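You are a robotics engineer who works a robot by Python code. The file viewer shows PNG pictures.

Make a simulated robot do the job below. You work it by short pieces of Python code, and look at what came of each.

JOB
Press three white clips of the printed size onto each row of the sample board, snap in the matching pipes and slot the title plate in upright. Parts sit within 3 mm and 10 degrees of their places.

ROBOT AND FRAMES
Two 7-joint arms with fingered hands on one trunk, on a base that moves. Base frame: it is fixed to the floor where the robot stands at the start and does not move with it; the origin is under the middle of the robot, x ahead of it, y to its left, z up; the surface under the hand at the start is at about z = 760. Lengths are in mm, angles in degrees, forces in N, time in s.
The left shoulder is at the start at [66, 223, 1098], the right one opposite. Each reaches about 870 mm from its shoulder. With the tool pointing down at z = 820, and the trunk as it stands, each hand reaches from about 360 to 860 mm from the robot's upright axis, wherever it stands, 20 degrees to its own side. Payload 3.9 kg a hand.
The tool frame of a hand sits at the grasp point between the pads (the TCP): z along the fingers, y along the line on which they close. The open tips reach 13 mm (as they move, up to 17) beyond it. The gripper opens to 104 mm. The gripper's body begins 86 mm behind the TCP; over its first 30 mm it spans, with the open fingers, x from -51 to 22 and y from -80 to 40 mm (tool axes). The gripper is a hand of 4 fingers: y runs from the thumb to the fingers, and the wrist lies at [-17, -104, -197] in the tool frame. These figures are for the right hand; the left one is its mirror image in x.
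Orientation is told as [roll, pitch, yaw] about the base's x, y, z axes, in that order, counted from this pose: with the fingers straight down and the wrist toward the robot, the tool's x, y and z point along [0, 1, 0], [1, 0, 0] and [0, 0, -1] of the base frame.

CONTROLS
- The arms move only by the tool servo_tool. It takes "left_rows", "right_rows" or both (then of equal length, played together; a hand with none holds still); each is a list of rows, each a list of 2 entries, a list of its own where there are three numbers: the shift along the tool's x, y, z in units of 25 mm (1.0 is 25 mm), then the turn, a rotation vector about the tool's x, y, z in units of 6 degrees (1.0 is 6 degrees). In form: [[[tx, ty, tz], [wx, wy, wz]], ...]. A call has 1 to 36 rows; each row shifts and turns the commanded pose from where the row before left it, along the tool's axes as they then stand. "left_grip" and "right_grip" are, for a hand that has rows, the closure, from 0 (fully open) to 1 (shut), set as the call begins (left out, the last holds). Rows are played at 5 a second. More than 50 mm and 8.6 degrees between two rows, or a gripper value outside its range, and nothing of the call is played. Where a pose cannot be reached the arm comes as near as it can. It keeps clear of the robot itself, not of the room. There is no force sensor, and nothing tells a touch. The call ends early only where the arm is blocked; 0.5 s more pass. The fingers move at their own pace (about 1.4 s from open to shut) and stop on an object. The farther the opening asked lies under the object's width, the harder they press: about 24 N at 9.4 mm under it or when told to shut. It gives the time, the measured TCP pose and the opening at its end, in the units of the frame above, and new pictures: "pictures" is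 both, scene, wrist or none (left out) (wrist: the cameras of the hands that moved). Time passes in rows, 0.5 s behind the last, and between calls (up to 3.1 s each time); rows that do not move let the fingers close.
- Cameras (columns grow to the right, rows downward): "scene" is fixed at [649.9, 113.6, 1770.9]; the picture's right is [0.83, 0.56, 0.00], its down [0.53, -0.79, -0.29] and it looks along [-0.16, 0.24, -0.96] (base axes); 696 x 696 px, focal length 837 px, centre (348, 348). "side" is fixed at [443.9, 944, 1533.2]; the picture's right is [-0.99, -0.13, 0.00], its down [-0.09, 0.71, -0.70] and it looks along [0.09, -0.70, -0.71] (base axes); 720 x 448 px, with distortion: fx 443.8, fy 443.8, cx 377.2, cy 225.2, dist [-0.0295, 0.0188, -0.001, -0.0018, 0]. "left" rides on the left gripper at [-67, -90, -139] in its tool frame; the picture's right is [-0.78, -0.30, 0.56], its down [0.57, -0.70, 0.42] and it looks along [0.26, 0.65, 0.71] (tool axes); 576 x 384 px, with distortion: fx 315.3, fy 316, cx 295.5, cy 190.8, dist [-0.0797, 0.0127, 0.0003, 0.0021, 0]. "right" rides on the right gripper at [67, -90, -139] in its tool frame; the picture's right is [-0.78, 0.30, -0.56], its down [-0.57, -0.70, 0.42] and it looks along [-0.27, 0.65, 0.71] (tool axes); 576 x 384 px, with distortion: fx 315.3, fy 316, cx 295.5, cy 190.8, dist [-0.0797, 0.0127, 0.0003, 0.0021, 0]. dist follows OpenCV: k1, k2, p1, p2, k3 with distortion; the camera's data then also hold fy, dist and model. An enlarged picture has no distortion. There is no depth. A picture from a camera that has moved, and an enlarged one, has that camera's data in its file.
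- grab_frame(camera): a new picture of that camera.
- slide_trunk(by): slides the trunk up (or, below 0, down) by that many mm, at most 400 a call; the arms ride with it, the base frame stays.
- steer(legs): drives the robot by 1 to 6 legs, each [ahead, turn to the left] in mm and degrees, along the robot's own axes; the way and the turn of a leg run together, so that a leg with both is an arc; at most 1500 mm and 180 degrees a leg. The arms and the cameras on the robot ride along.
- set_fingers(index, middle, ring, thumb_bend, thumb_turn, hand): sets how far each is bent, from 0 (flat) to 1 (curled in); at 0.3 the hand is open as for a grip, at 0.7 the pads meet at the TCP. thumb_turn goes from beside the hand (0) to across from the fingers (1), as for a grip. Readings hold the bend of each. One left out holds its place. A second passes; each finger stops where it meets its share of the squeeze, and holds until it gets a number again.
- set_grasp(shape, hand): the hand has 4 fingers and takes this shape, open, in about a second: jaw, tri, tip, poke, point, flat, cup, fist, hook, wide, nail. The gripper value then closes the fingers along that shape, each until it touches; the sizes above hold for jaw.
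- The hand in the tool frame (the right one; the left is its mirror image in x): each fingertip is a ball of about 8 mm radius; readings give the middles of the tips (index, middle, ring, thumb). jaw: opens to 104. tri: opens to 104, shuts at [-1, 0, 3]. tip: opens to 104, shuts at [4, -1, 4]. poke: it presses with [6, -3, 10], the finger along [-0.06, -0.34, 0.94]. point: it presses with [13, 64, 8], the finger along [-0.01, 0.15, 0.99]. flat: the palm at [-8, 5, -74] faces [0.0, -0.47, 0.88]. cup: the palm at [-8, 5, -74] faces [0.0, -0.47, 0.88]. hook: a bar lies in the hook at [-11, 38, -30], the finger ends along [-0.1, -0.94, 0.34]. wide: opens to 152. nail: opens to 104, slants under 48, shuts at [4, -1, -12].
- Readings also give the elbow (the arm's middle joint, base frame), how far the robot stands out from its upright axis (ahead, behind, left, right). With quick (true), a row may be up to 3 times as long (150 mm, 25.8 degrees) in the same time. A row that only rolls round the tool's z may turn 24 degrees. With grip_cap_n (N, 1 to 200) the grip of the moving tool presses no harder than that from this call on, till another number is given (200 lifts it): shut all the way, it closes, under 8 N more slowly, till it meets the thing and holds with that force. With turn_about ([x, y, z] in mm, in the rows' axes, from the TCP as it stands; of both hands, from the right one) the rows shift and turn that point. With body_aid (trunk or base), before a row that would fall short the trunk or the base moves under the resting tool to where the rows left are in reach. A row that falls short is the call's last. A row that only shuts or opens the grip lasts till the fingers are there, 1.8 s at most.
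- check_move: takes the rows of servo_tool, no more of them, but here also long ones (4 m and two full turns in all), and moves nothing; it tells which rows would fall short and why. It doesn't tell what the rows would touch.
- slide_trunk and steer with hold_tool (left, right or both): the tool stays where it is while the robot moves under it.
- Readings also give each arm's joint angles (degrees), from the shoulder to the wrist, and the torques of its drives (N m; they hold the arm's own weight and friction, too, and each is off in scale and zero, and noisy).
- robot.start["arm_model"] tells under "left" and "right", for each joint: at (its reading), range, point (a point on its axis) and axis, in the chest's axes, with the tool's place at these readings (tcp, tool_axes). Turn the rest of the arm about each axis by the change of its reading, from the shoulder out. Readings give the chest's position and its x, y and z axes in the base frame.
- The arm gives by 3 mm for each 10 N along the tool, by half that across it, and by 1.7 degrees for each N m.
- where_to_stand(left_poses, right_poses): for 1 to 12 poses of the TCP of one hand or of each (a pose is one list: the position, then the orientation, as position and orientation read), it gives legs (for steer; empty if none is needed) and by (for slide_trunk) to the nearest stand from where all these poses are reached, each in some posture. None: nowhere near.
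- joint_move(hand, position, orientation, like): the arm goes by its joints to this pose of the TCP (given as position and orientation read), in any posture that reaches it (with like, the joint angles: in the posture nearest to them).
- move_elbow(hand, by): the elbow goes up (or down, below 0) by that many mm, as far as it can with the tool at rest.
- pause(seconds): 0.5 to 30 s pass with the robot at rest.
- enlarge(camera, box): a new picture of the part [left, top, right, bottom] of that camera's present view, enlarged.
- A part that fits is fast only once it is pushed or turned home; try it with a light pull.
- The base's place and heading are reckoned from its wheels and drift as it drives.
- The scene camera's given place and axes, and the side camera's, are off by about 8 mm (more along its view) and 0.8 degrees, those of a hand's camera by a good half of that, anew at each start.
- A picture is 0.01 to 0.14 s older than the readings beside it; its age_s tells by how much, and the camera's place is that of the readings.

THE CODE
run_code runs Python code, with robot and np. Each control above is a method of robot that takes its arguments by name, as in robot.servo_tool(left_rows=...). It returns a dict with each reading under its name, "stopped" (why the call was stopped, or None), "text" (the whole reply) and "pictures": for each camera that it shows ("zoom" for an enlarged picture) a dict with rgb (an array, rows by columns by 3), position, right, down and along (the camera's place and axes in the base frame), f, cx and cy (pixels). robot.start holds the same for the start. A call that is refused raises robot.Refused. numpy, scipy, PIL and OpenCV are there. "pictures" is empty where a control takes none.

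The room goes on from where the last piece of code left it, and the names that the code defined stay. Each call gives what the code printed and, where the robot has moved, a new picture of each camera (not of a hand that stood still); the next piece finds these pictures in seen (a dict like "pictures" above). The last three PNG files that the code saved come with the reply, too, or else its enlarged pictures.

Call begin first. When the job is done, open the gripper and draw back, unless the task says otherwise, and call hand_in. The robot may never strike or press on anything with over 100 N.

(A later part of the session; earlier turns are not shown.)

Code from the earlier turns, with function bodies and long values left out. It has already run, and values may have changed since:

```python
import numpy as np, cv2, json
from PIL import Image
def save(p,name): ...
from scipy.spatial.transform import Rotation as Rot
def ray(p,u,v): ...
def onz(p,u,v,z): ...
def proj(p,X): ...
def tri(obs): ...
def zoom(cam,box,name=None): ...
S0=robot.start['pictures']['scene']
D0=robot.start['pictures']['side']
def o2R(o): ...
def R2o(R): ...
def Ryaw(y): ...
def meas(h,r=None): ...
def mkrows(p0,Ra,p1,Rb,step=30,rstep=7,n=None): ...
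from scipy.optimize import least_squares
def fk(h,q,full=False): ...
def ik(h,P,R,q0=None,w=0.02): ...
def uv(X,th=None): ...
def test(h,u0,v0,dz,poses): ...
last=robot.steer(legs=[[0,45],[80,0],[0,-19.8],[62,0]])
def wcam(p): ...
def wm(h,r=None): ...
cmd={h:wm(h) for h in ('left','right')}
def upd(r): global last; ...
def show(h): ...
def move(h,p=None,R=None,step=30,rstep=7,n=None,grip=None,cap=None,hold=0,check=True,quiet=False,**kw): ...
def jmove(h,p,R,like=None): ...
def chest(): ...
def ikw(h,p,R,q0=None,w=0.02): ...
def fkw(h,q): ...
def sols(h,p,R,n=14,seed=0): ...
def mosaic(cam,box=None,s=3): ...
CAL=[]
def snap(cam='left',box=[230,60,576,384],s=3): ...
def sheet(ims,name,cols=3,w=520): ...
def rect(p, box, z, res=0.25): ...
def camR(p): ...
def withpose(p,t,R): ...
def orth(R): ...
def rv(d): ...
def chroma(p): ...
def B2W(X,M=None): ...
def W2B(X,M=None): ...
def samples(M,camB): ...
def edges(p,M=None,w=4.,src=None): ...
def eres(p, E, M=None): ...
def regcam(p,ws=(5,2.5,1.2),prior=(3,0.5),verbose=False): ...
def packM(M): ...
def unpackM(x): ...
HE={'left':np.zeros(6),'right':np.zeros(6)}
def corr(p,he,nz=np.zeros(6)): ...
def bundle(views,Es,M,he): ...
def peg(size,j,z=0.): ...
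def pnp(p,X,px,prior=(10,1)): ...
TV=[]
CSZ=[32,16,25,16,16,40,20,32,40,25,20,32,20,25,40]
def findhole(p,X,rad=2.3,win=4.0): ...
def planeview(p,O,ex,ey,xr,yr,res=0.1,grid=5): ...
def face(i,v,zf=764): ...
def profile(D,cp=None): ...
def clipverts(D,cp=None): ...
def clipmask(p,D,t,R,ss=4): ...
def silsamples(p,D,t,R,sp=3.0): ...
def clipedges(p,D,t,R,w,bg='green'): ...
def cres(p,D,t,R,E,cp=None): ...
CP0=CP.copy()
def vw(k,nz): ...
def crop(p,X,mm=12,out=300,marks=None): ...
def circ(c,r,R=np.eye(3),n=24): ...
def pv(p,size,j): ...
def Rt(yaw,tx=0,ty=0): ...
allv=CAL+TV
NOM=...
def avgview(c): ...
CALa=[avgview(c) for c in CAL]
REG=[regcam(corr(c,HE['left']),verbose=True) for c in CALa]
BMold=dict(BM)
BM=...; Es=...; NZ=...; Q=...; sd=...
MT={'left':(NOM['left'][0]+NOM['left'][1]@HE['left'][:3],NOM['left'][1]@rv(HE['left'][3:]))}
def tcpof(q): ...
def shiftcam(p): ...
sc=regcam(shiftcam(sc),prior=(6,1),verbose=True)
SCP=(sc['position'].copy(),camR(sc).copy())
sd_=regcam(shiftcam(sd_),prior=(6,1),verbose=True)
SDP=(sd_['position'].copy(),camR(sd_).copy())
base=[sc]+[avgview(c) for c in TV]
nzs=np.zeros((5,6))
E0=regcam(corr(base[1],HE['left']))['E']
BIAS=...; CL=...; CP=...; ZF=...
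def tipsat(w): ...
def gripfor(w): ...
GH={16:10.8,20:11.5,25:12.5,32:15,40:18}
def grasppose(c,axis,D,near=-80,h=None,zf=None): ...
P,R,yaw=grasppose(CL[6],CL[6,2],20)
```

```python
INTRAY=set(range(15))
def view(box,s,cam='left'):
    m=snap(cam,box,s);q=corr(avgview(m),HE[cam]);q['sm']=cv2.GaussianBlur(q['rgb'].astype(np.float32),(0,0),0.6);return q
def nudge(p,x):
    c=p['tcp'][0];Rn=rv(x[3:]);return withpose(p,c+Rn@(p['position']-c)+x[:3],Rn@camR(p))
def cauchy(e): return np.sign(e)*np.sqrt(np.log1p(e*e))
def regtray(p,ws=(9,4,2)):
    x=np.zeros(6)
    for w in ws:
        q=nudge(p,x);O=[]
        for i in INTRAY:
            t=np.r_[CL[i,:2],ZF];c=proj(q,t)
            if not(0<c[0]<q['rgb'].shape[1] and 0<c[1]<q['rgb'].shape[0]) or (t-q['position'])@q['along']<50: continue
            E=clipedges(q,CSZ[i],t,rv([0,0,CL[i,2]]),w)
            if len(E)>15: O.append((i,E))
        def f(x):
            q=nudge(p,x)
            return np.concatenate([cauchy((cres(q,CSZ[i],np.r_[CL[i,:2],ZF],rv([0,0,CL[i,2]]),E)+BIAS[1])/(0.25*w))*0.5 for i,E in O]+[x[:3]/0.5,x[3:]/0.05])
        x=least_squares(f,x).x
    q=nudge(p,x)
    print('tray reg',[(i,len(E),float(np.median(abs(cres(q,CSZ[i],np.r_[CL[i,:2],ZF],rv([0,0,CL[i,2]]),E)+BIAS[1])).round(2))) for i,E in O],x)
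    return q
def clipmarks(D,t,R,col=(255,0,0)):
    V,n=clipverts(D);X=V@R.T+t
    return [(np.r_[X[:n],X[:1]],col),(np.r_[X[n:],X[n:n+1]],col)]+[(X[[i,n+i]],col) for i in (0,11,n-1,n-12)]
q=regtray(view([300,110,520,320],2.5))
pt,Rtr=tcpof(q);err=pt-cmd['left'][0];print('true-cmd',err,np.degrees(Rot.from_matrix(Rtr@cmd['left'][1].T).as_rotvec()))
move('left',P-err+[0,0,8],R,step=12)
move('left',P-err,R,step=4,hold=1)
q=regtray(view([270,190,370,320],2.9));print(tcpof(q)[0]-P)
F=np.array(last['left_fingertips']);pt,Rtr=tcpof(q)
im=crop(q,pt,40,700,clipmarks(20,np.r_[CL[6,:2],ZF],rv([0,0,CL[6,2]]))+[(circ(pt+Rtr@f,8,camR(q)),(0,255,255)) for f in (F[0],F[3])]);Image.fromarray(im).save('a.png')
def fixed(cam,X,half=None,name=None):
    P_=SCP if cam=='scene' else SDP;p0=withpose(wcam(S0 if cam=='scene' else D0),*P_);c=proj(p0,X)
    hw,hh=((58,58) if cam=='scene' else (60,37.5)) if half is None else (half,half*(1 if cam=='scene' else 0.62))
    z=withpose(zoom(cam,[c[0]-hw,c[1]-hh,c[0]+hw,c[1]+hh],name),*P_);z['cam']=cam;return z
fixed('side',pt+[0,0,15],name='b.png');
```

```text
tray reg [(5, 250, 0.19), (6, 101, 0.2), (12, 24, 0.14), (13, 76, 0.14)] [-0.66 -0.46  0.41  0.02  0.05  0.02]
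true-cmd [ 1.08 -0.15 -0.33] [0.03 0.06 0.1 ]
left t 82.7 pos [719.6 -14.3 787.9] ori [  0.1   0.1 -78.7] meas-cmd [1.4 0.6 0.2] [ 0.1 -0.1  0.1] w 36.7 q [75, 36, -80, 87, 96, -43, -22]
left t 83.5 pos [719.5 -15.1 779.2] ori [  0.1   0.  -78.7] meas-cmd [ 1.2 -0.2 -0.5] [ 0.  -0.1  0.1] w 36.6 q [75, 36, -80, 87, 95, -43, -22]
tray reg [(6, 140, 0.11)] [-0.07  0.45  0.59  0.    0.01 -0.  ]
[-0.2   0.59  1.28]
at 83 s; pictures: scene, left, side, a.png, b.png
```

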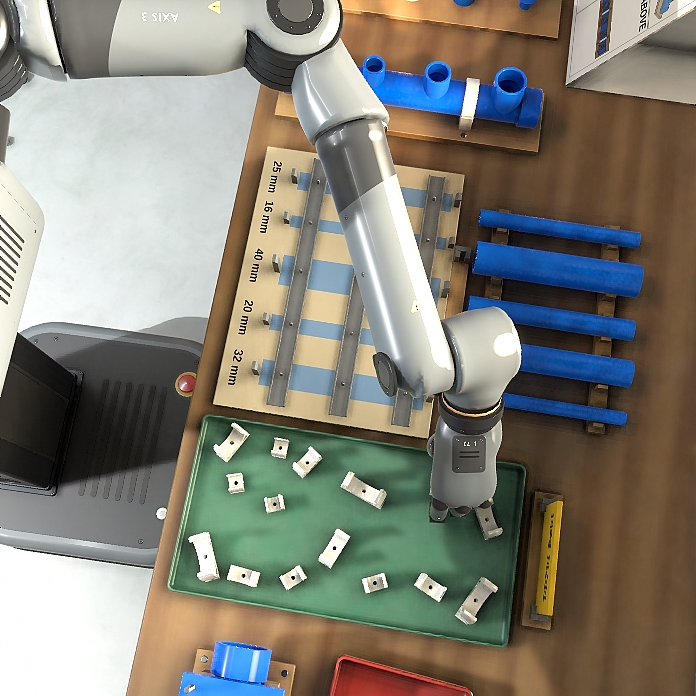

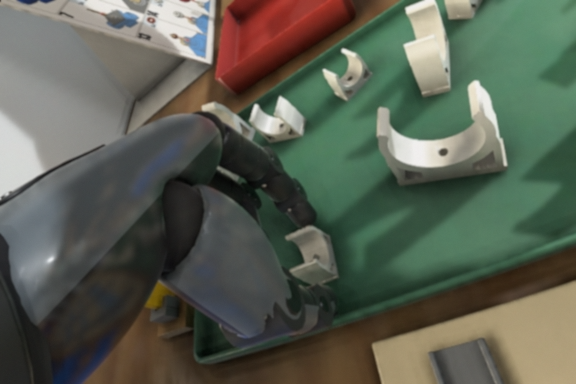

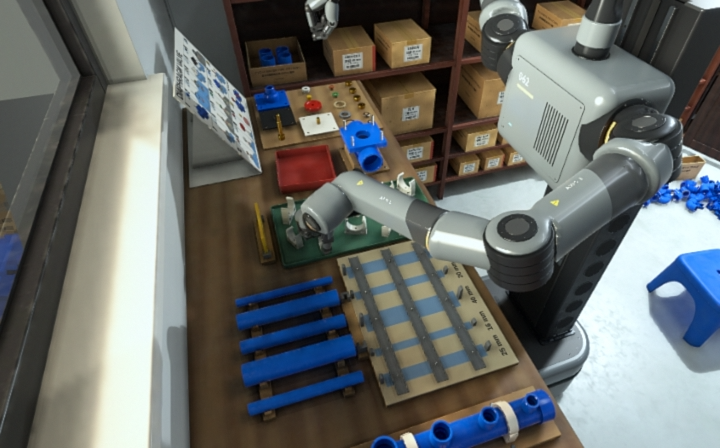

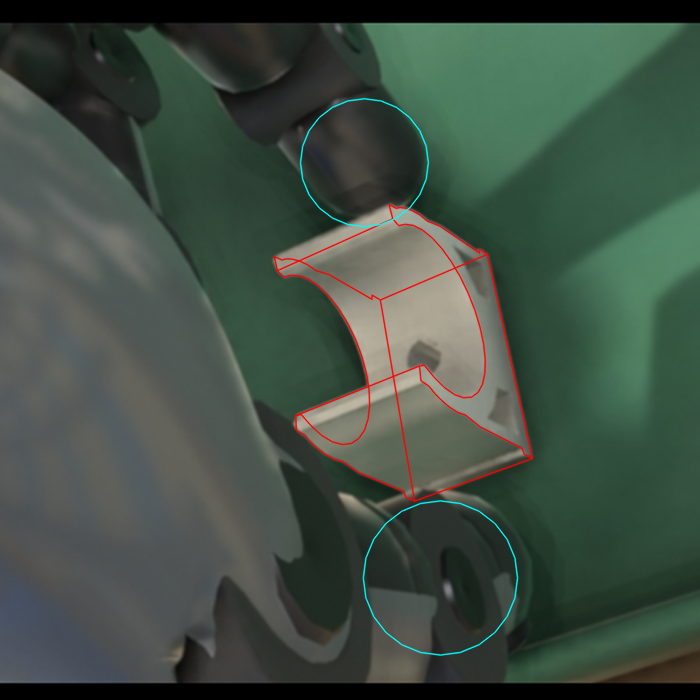

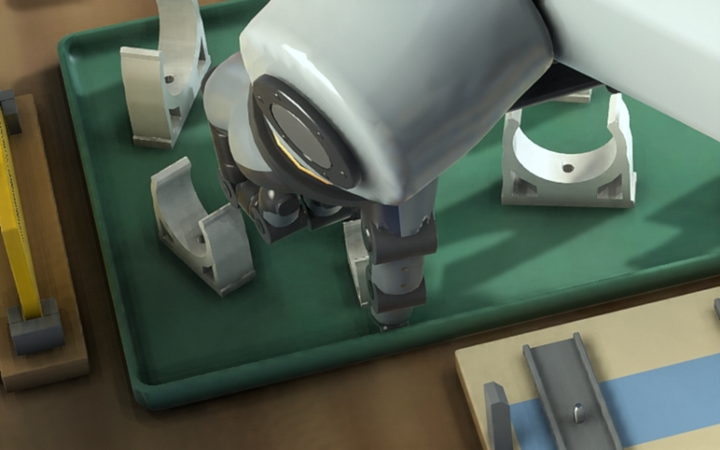

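```python
r=move('left',grip=1.0,cap=12,hold=4);print(r['left_fingertips'],r['left_bend'])
def fitclip(q,D,t,R,ws=(10,5,2),prior=(1.5,4),bg='green',verbose=True):
    x=np.zeros(6);c=np.array([0,0,GH[D]])
    def pose(x):
        Rn=R@rv(x[3:]);return t+R@c-Rn@c+R@x[:3],Rn
    for w in ws:
        E=clipedges(q,D,*pose(x),w,bg)
        s=least_squares(lambda x:np.r_[cauchy((cres(q,D,*pose(x),E)+BIAS[1])/(0.2*w))*0.5,x[:3]/prior[0],x[3:]/prior[1]],x);x=s.x
    sd=np.sqrt(np.diag(np.linalg.inv(s.jac.T@s.jac)))
    if verbose: print('clip fit n',len(E),'mad',np.median(abs(cres(q,D,*pose(x),E)+BIAS[1])).round(2),'dx',x,'sd',sd)
    return pose(x)
def intool(q,t,R):
    pt,Rt_=tcpof(q);return Rt_.T@(t-pt),Rt_.T@R
def fromtool(q,t,R):
    pt,Rt_=tcpof(q);return pt+Rt_@t,Rt_@R
CB=[255,200,365,300]
q1=view(CB,3.8)
t,Rc=fitclip(q1,20,np.r_[CL[6,:2],ZF],rv([0,0,CL[6,2]]));IH=intool(q1,t,Rc);print(IH[0])
im1=crop(q1,t+[0,0,10],25,600,clipmarks(20,t,Rc))
INTRAY.discard(6)
move('left',cmd['left'][0]+[0,0,16],step=6)
r=move('left',cmd['left'][0]+[-20,-30,30],step=15,hold=1);print(r['left_fingertips'],r['left_bend'])
q2=view(CB,3.8);t,Rc=fitclip(q2,20,*fromtool(q2,*IH));IH=intool(q2,t,Rc);print(IH[0],Rot.from_matrix(Rc).as_euler('xyz',degrees=True))
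sheet([im1,crop(q2,t+[0,0,10],25,600,clipmarks(20,t,Rc))],'a.png',2,600)
```

```text
left t 85.6 pos [719.4 -14.6 779. ] ori [  0.1   0.  -78.7] meas-cmd [ 1.2  0.2 -0.7] [ 0.  -0.1  0.1] w 20.9 q [75, 36, -80, 87, 95, -43, -22]
[[-8.0, 14.8, 3.8], [10.7, -2.8, -56.8], [30.0, -5.3, -62.8], [1.2, -19.2, 1.9]] [0.64, 1.0, 1.0, 0.61, 1.0]
clip fit n 167 mad 0.1 dx [ 1.5  -0.75 -0.17 -0.26  0.21 -4.57] sd [0.12 0.11 0.21 0.24 0.13 0.13]
[-3.06 -1.72 15.84]
left t 86.5 pos [717.6 -14.8 795.9] ori [  0.1   0.  -78.7] meas-cmd [-0.7 -0.   0.2] [ 0.  -0.1  0.1] w 20.9 q [76, 37, -79, 88, 96, -44, -21]
left t 87.7 pos [697.4 -43.9 826.1] ori [  0.1   0.1 -78.7] meas-cmd [-0.9  0.9  0.4] [ 0.1 -0.1  0.1] w 20.9 q [79, 36, -80, 93, 93, -44, -13]
[[-8.0, 14.8, 3.8], [11.4, -1.5, -56.7], [30.0, -5.0, -63.9], [1.0, -19.5, 1.8]] [0.64, 1.0, 1.0, 0.61, 1.0]
clip fit n 168 mad 0.11 dx [-0.09  0.17 -0.14  0.09 -0.07  0.89] sd [0.09 0.1  0.2  0.27 0.11 0.13]
[-3.26 -1.7  15.98] [-0.1   0.08 86.02]
at 88 s; pictures: scene, left, side, a.png
```

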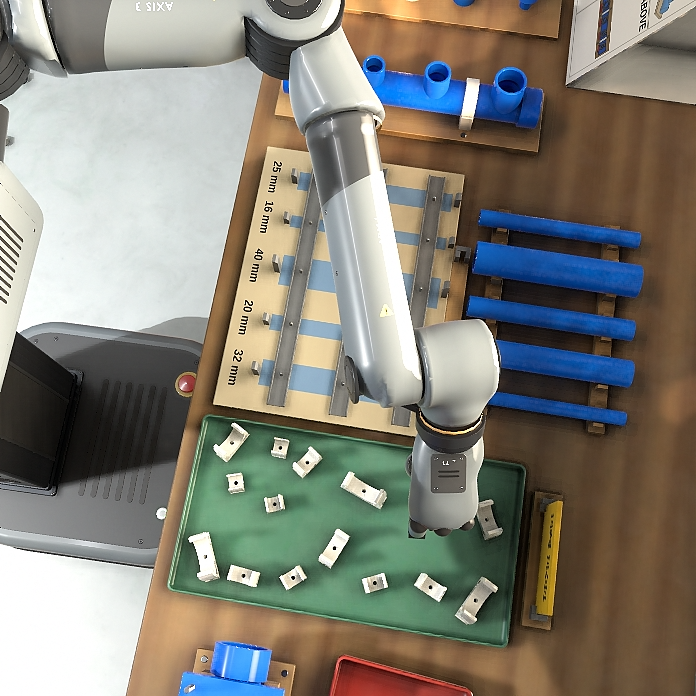

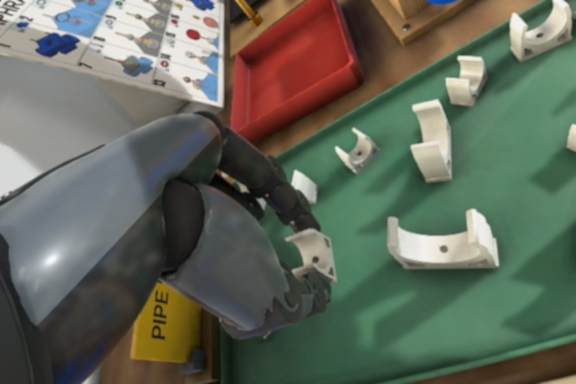

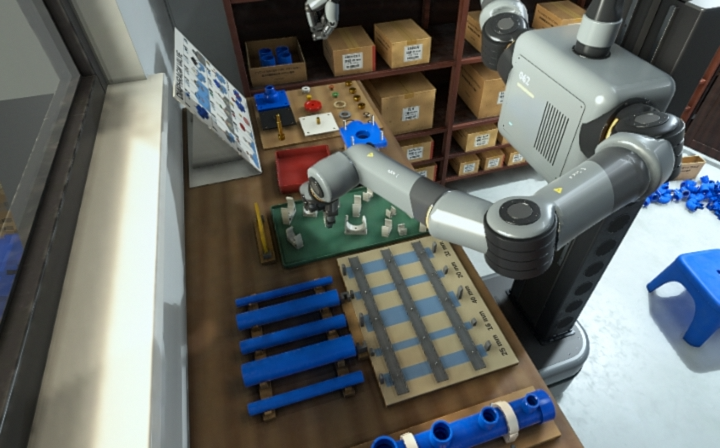

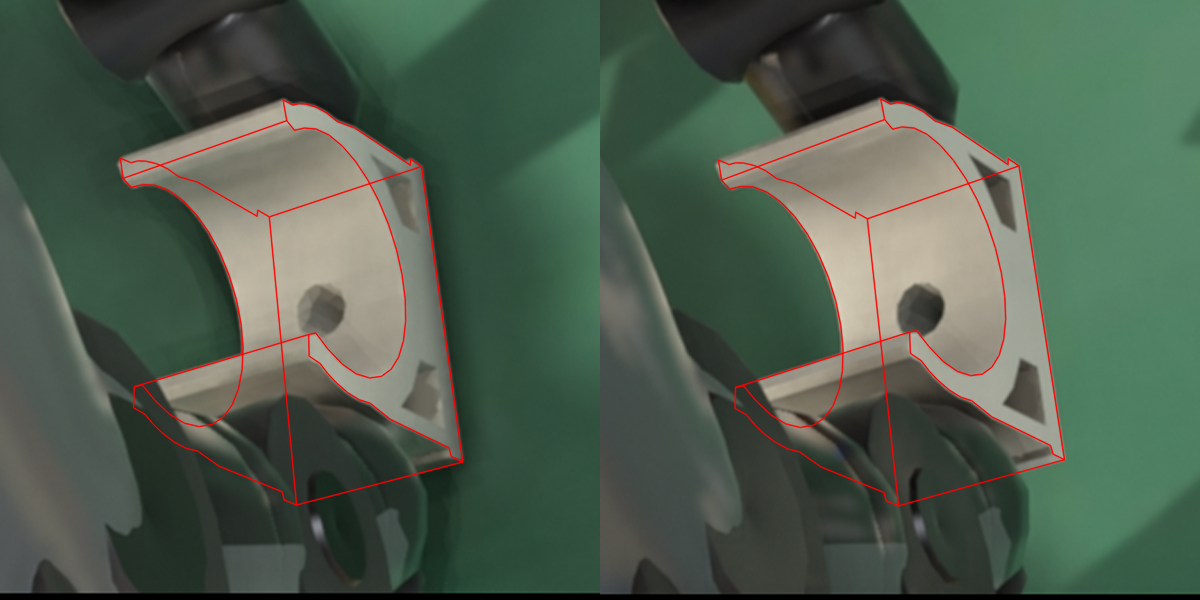

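```python
def clipgoal(D,j,h,Rc):
    ax=BM['yaw']+90;cur=np.degrees(np.arctan2(Rc[1,0],Rc[0,0]))
    if abs((cur-ax+180)%360-180)>90: ax+=180
    return peg(D,j,2.0+h),rv([0,0,ax])
def handfor(tg,Rg,IH):
    Rh=Rg@IH[1].T;return tg-Rh@IH[0],Rh
def lookboard(D,j,refit=True,name=None):
    global IH
    q=view([255,135,576,384],2.9);sm=q['sm'];q=regcam(q,ws=(2.5,1.2),prior=(0.6,0.06),verbose=True)
    t,Rc=fromtool(q,*IH)
    if refit:
        t,Rc=fitclip(q,D,t,Rc,ws=(5,3,2),prior=(0.4,2),bg='any');IH=intool(q,t,Rc)
    tg,Rg=clipgoal(D,j,0,Rc)
    print('clip rel. seat',(t-tg).round(2),'tilt/yaw',np.degrees(Rot.from_matrix(Rc@Rg.T).as_rotvec()).round(1),'true-cmd',(tcpof(q)[0]-cmd['left'][0]).round(2))
    im=crop(q,t+[0,0,D*0.3],D*0.9+10,600,clipmarks(D,t,Rc)+[(circ(peg(D,j,2),2.1),(0,255,255)),(np.array([peg(D,j,2),peg(D,j,9)]),(0,255,255))])
    if name: Image.fromarray(im).save(name)
    return q,t,Rc,im
def servoclip(t,Rc,tg,Rg,**kw):
    # move the hand so that the clip goes from (t,Rc) to (tg,Rg)
    p,R=cmd['left'];dR=Rg@Rc.T
    return move('left',tg+dR@(p-t),dR@R,**kw)
tg,Rg=clipgoal(20,2,14,Rc);Ph,Rh=handfor(tg,Rg,IH)
move('left',Ph+[0,0,35],Rh)
move('left',Ph,Rh,step=12,hold=1)
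q,t,Rc,im=lookboard(20,2,name='a.png')
```

```text
left t 89.6 pos [663.2 148.6 839.8] ori [  0.1   0.  -74.2] meas-cmd [0.4 1.5 0.8] [-0.2 -0.2 -0.1] w 21.1 q [71, 70, -76, 115, 102, -44, -24]
left t 90.5 pos [662.4 147.1 803.3] ori [ -0.1   0.1 -74.2] meas-cmd [-0.4 -0.  -0.7] [-0.1  0.  -0.1] w 21.4 q [68, 68, -79, 113, 100, -40, -25]
reg n [79  8 16 35] mad 0.046 dx [ 0.14  0.05  0.07 -0.03 -0.   -0.02]
clip fit n 115 mad 0.08 dx [-0.35  0.02  0.09  0.13 -0.61  0.63] sd [0.12 0.12 0.22 0.4  0.21 0.21]
clip rel. seat [-0.34  0.02 13.35] tilt/yaw [0.4 0.1 0.5] true-cmd [-0.29  0.29 -0.74]
at 91 s; pictures: scene, left, side, a.png
```

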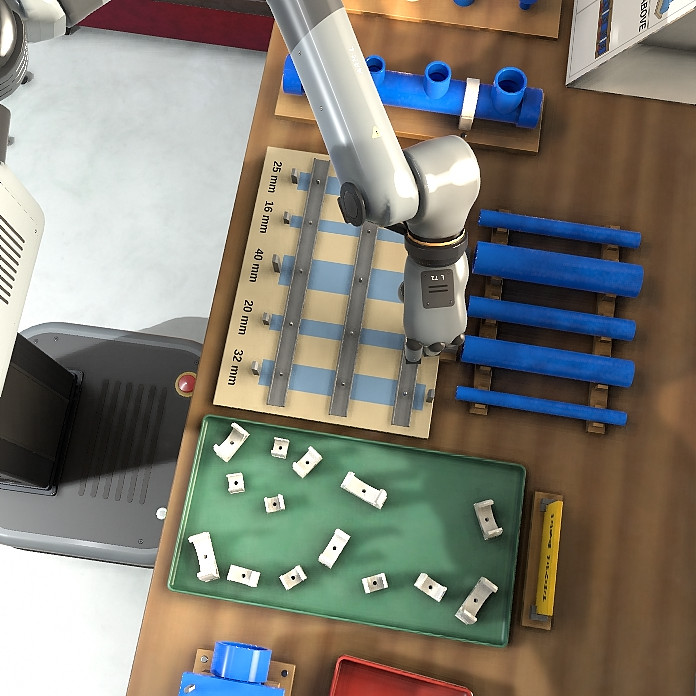

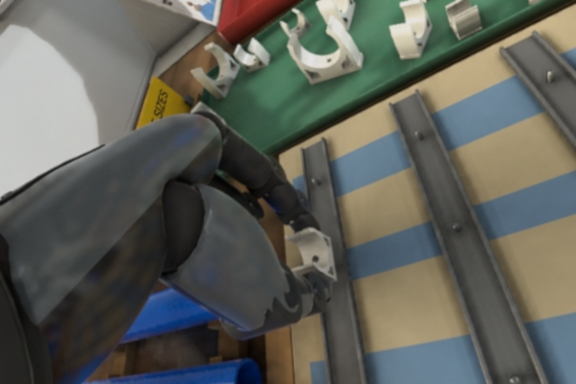

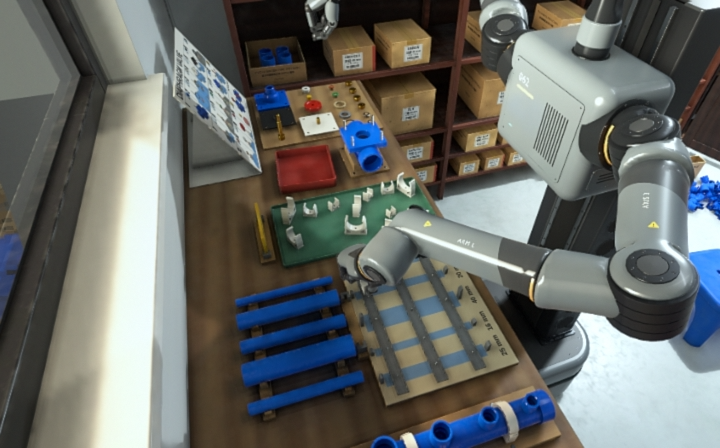

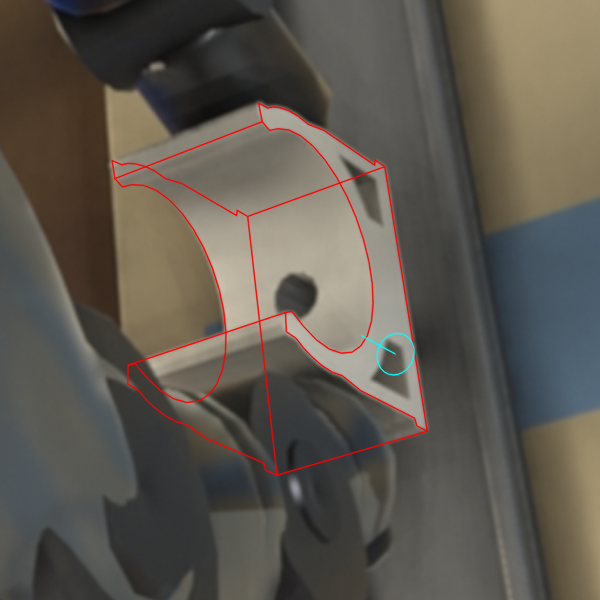

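```python
ims=[]
for h in (7.5,3.5):
    servoclip(t,Rc,*clipgoal(20,2,h,Rc),step=2,hold=1)
    q,t,Rc,im=lookboard(20,2);ims.append(im);print(last['left_joint torques'],IH[0])
sheet(ims,'a.png',2,600)
```

```text
left t 91.4 pos [662.4 148.3 798.6] ori [  0.    0.  -74.3] meas-cmd [-0.7  1.1  0.5] [0.3 0.1 0.3] w 21.4 q [68, 68, -79, 113, 99, -40, -25]
reg n [76  8 12 35] mad 0.045 dx [-0.22 -0.62 -0.12 -0.02  0.04  0.05]
clip fit n 117 mad 0.08 dx [-0.02 -0.   -0.03 -0.04 -0.17  0.04] sd [0.11 0.11 0.22 0.38 0.2  0.21]
clip rel. seat [-0.67  0.57  8.19] tilt/yaw [0.6 0.1 0.5] true-cmd [-0.93  0.75 -0.03]
[12.34, 4.02, 13.08, 0.57, -0.68, 0.63, 0.16] [-3.35 -1.5  15.92]
left t 92.5 pos [663.4 147.6 793.6] ori [ -0.2  -0.9 -75.1] meas-cmd [-0.3  0.8  0.1] [-0.1  0.1 -0. ] w 21.4 q [67, 67, -78, 112, 101, -40, -28]
reg n [72  8 10 33] mad 0.043 dx [ 0.85 -0.22 -0.02  0.02  0.   -0.01]
clip fit n 113 mad 0.08 dx [-0.01  0.11  0.    1.12  0.13  0.13] sd [0.14 0.13 0.24 0.39 0.22 0.21]
clip rel. seat [0.31 0.23 3.41] tilt/yaw [-0.4  1.1 -0.2] true-cmd [-0.28  1.07 -0.13]
[13.33, 4.05, 13.28, 0.39, -0.75, 0.6, 0.17] [-3.69 -1.55 15.92]
at 93 s; pictures: scene, left, side, a.png
```

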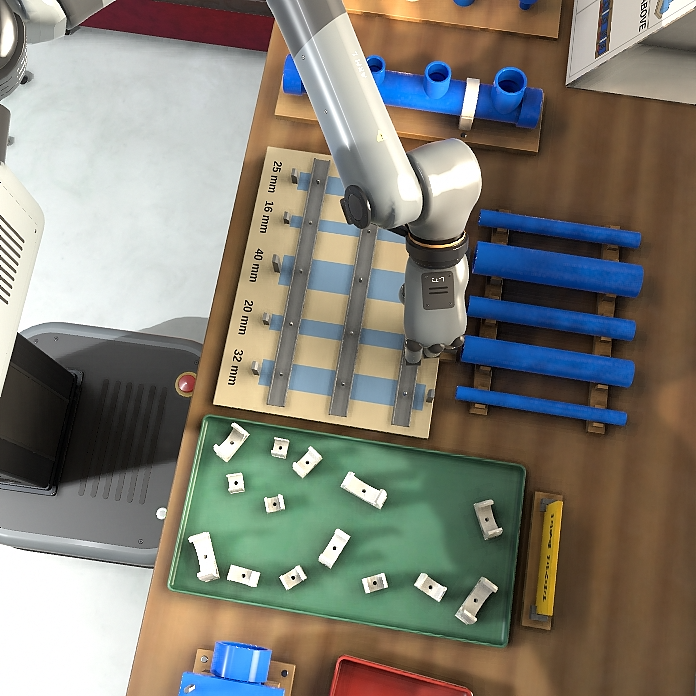

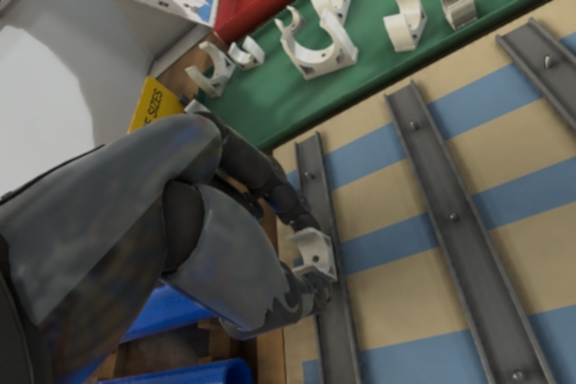

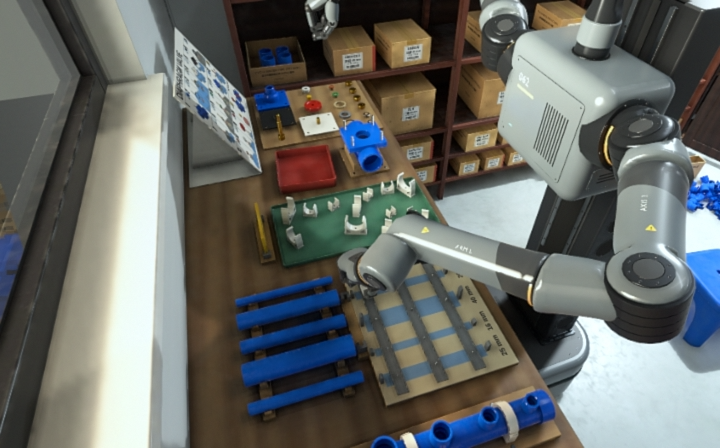

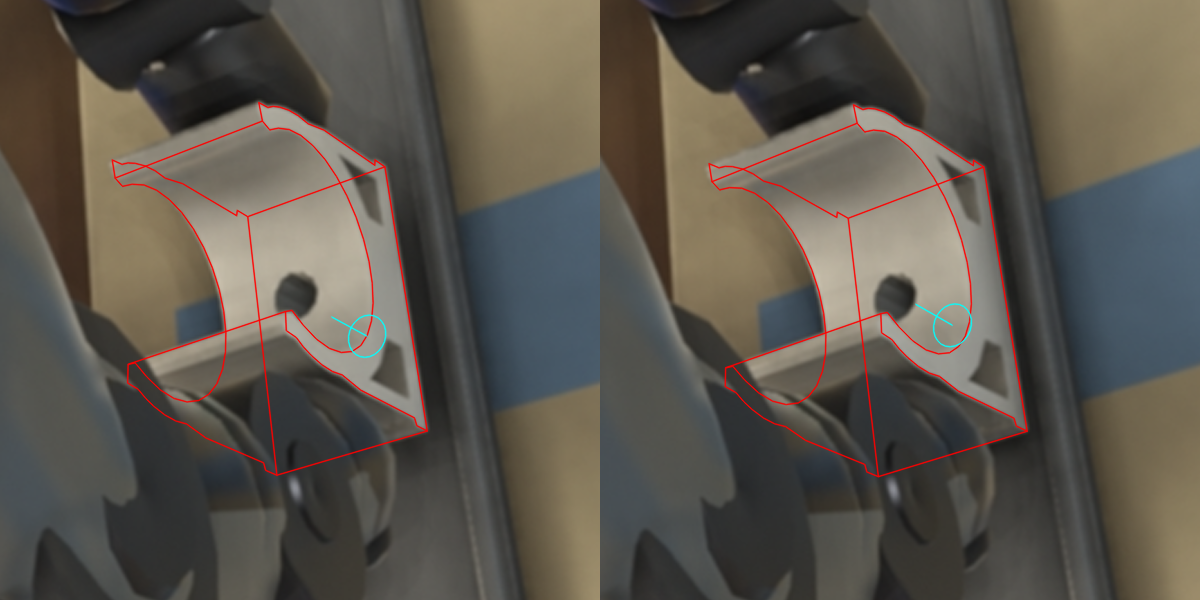

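```python
ims=[]
for dz in (-2,-2,-2):
    move('left',cmd['left'][0]+[0,0,dz],step=1,hold=1)
    q,t,Rc,im=lookboard(20,2);ims.append(im);print(last['left_joint torques'],IH[0],last['left_fingertips'])
sheet(ims,'a.png',3,600)
```

```text
left t 93.2 pos [663.8 146.8 789.4] ori [ -0.2  -0.9 -75.1] meas-cmd [ 0.1  0.  -2.1] [-0.1  0.1 -0. ] w 21.4 q [67, 67, -78, 112, 100, -40, -28]
reg n [70  8 16 33] mad 0.042 dx [ 0.24 -0.28  1.    0.04 -0.   -0.02]
clip fit n 84 mad 0.12 dx [-0.19  0.06 -0.27 -0.91  0.46  1.01] sd [0.15 0.15 0.25 0.4  0.25 0.43]
clip rel. seat [ 0.49 -0.23  0.55] tilt/yaw [-0.8  0.2  0.8] true-cmd [-0.21  0.88 -0.73]
[12.7, 4.43, 13.41, 1.06, -0.65, 0.63, 0.2] [-3.64 -1.25 16.19] [[-7.6, 15.2, 3.7], [11.4, -1.5, -56.7], [30.0, -5.0, -63.9], [0.0, -19.0, 1.8]]
left t 93.9 pos [663.3 147.2 789.2] ori [ -0.2  -0.9 -75.1] meas-cmd [-0.4  0.4 -0.3] [-0.1  0.1 -0. ] w 21.4 q [67, 67, -78, 112, 100, -40, -28]
reg n [70  8 10 32] mad 0.045 dx [-0.35  0.2   0.38  0.06  0.04  0.03]
clip fit n 76 mad 0.1 dx [-0.05 -0.01 -0.06 -0.2  -0.14 -0.02] sd [0.18 0.16 0.29 0.44 0.28 0.45]
clip rel. seat [ 0.55 -0.34 -0.35] tilt/yaw [-0.6 -0.   0.8] true-cmd [-0.22  0.8   0.44]
[12.36, 3.78, 13.06, 0.23, -0.69, 0.64, 0.15] [-3.6  -1.22 16.25] [[-7.6, 15.2, 3.7], [11.4, -1.5, -56.7], [30.0, -5.0, -63.9], [0.0, -19.0, 1.8]]
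left t 94.7 pos [662.9 147.  788.8] ori [ -0.1  -0.9 -75.1] meas-cmd [-0.8  0.3  1.3] [-0.  0. -0.] w 21.4 q [67, 67, -78, 112, 100, -40, -28]
reg n [70  7 12 32] mad 0.045 dx [-0.27  0.26  0.36  0.04  0.04  0.04]
clip fit n 67 mad 0.11 dx [-0.13 -0.08  0.14 -0.34 -0.18  0.09] sd [0.18 0.16 0.29 0.45 0.3  0.49]
clip rel. seat [ 0.43 -0.55 -0.61] tilt/yaw [-0.5 -0.4  0.9] true-cmd [-0.51  0.68  2.04]
[11.13, 3.84, 11.24, 0.45, -0.61, 0.46, 0.07] [-3.48 -1.09 16.11] [[-7.6, 15.2, 3.7], [11.4, -1.5, -56.7], [30.0, -5.0, -63.9], [0.0, -19.0, 1.8]]
at 95 s; pictures: scene, left, side, a.png
```

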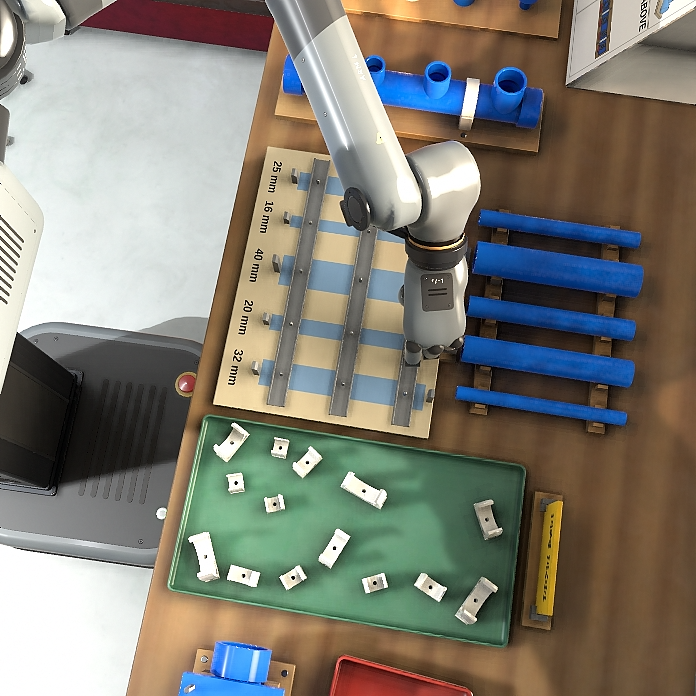

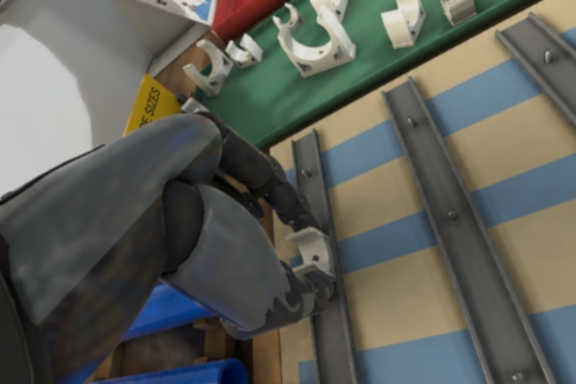

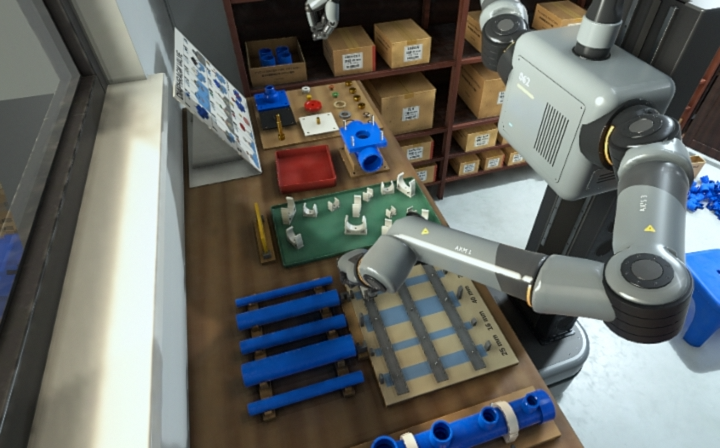

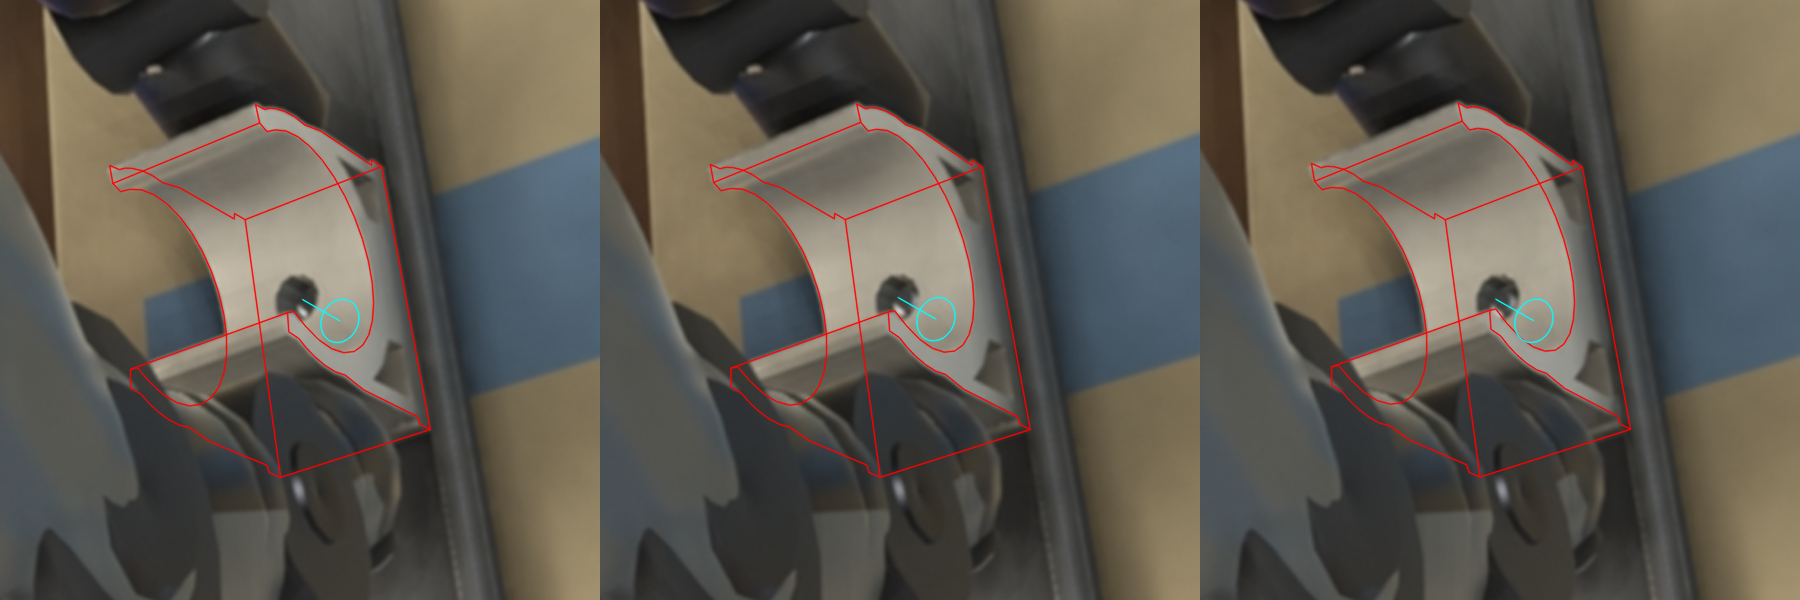

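```python
ims=[]
for dz in (2.5,1.2,1.0):
    move('left',cmd['left'][0]+[0,0,dz],step=1,hold=1)
    q,t,Rc,im=lookboard(20,2);ims.append(im);print(last['left_joint torques'],IH[0],last['left_fingertips'])
sheet(ims,'a.png',3,600)
```

```text
left t 95.5 pos [662.9 147.1 789.1] ori [ -0.2  -0.7 -75.1] meas-cmd [-0.7  0.4 -0.9] [ 0.1  0.2 -0. ] w 21.4 q [67, 67, -78, 112, 100, -40, -28]
reg n [70  7 17 33] mad 0.045 dx [-0.33  0.32  0.26 -0.    0.02  0.03]
clip fit n 80 mad 0.12 dx [ 0.04  0.01 -0.17  0.02 -0.01 -0.13] sd [0.18 0.16 0.29 0.45 0.28 0.47]
clip rel. seat [ 0.36 -0.47 -0.45] tilt/yaw [-0.4 -0.3  0.8] true-cmd [-0.55  0.69 -0.14]
[12.07, 3.82, 12.57, 0.39, -0.63, 0.64, 0.19] [-3.48 -1.14 16.27] [[-7.6, 15.2, 3.7], [11.4, -1.5, -56.7], [30.0, -5.0, -63.9], [0.0, -19.0, 1.8]]
left t 96.2 pos [662.9 147.1 789.4] ori [ -0.2  -0.7 -75.1] meas-cmd [-0.7  0.4 -1.8] [ 0.1  0.2 -0. ] w 21.4 q [67, 67, -78, 112, 100, -40, -28]
reg n [70  7  7 33] mad 0.044 dx [-0.36  0.32  0.25 -0.    0.03  0.03]
clip fit n 72 mad 0.11 dx [ 0.04  0.06 -0.15 -0.03 -0.05  0.09] sd [0.18 0.16 0.29 0.45 0.28 0.48]
clip rel. seat [ 0.29 -0.4  -0.37] tilt/yaw [-0.3 -0.3  0.9] true-cmd [-0.55  0.71 -1.11]
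[13.0, 4.75, 13.87, 0.52, -0.66, 0.7, 0.17] [-3.52 -1.2  16.42] [[-7.6, 15.2, 3.7], [11.4, -1.5, -56.7], [30.0, -5.0, -63.9], [0.0, -19.0, 1.8]]
left t 96.7 pos [662.9 147.1 789.6] ori [ -0.2  -0.7 -75.1] meas-cmd [-0.7  0.4 -2.6] [ 0.1  0.2 -0. ] w 21.2 q [67, 67, -78, 112, 100, -40, -28]
reg n [70  8  8 32] mad 0.046 dx [-0.29  0.37  0.3   0.    0.04  0.03]
clip fit n 68 mad 0.09 dx [ 0.02  0.1  -0.14  0.03 -0.02 -0.02] sd [0.18 0.16 0.29 0.45 0.28 0.47]
clip rel. seat [ 0.24 -0.35 -0.3 ] tilt/yaw [-0.3 -0.3  0.8] true-cmd [-0.48  0.74 -1.9 ]
[14.2, 4.5, 15.09, 0.47, -0.79, 0.85, 0.22] [-3.62 -1.25 16.56] [[-7.6, 15.2, 3.7], [11.4, -1.5, -56.7], [30.0, -5.0, -63.9], [0.0, -19.0, 1.8]]
at 97 s; pictures: scene, side, a.png
```

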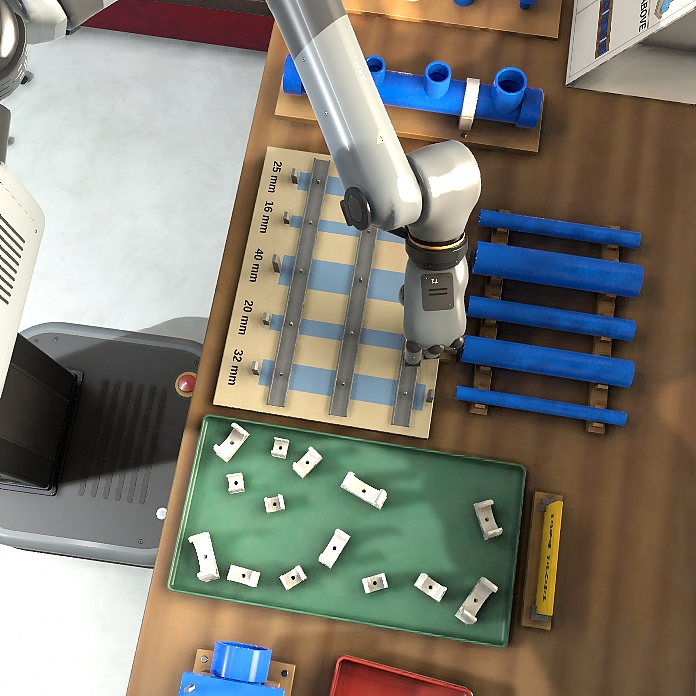

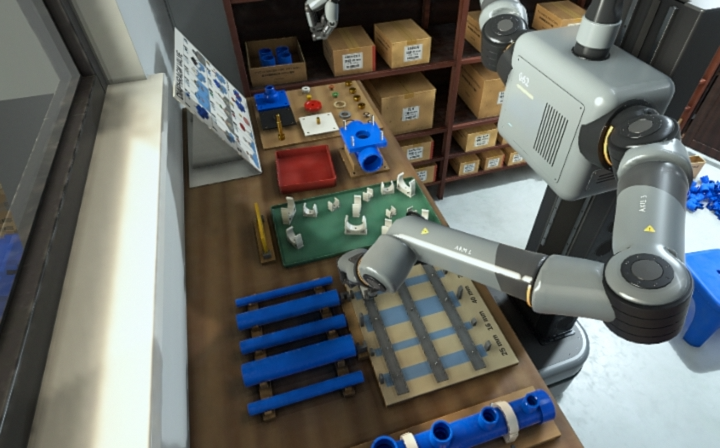

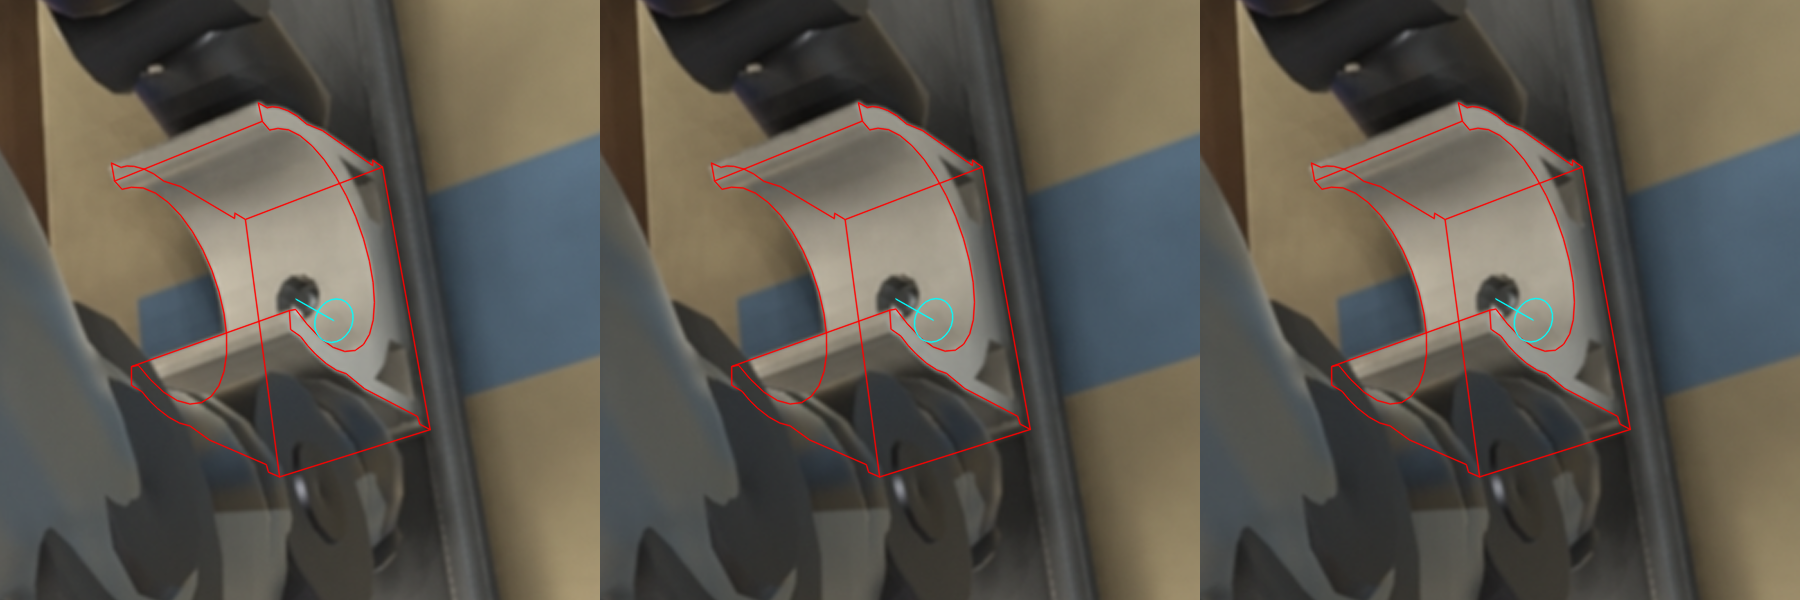

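```python
move('left',cmd['left'][0]+[0,0,-6.5],step=1.5,hold=1)
q,t,Rc,im=lookboard(20,2);print(last['left_joint torques'],IH[0])
move('left',cmd['left'][0]+[0,0,4],step=2)
move('left',grip=gripfor(35),hold=3)
move('left',cmd['left'][0]+[0,0,30],step=8)
move('left',cmd['left'][0]+[0,0,40])
z=fixed('scene',peg(20,2,10));zs=fixed('side',peg(20,2,10))
tg,Rg=clipgoal(20,2,-0.4,Rc)
sheet([crop(z,tg+[0,0,8],30,600,clipmarks(20,tg,Rg)),crop(zs,tg+[0,0,8],30,600,clipmarks(20,tg,Rg))],'a.png',2,600)
```

```text
left t 98.0 pos [663.8 147.4 789.9] ori [ -0.1  -0.8 -75.1] meas-cmd [0.2 0.6 4.2] [ 0.1  0.  -0. ] w 21.6 q [66, 67, -78, 111, 100, -40, -28]
reg n [70  7  9 31] mad 0.042 dx [-0.82  0.1  -0.11  0.01 -0.01 -0.03]
clip fit n 65 mad 0.09 dx [-0.17 -0.25  0.28 -0.07  0.29  0.33] sd [0.19 0.16 0.3  0.45 0.32 0.49]
clip rel. seat [ 0.69 -0.88 -1.05] tilt/yaw [-0.7 -0.5  1.2] true-cmd [-0.35  0.46  3.57]
[10.43, 2.81, 10.11, 0.05, -0.71, 0.64, 0.02] [-3.42 -0.97 16.28]
left t 98.7 pos [663.8 147.1 790.3] ori [ -0.2  -0.7 -75.1] meas-cmd [0.1 0.3 0.6] [ 0.1  0.2 -0. ] w 21.6 q [67, 67, -78, 112, 100, -40, -28]
left t 100.5 pos [663.  145.4 788.5] ori [ -0.2  -0.8 -75.1] meas-cmd [-0.6 -1.3 -1.2] [ 0.   0.1 -0. ] w 37.3 q [67, 67, -78, 112, 100, -40, -28]
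left t 101.7 pos [663.8 146.5 820.3] ori [ -0.1  -0.8 -75.1] meas-cmd [ 0.1 -0.2  0.6] [ 0.1  0.  -0. ] w 37.3 q [68, 69, -76, 113, 102, -42, -27]
left t 102.5 pos [663.9 146.  859.9] ori [ -0.1  -0.8 -75.1] meas-cmd [ 0.2 -0.7  0.2] [ 0.1  0.  -0. ] w 37.3 q [72, 71, -74, 115, 106, -46, -26]
at 102 s; pictures: scene, left, side, a.png
```

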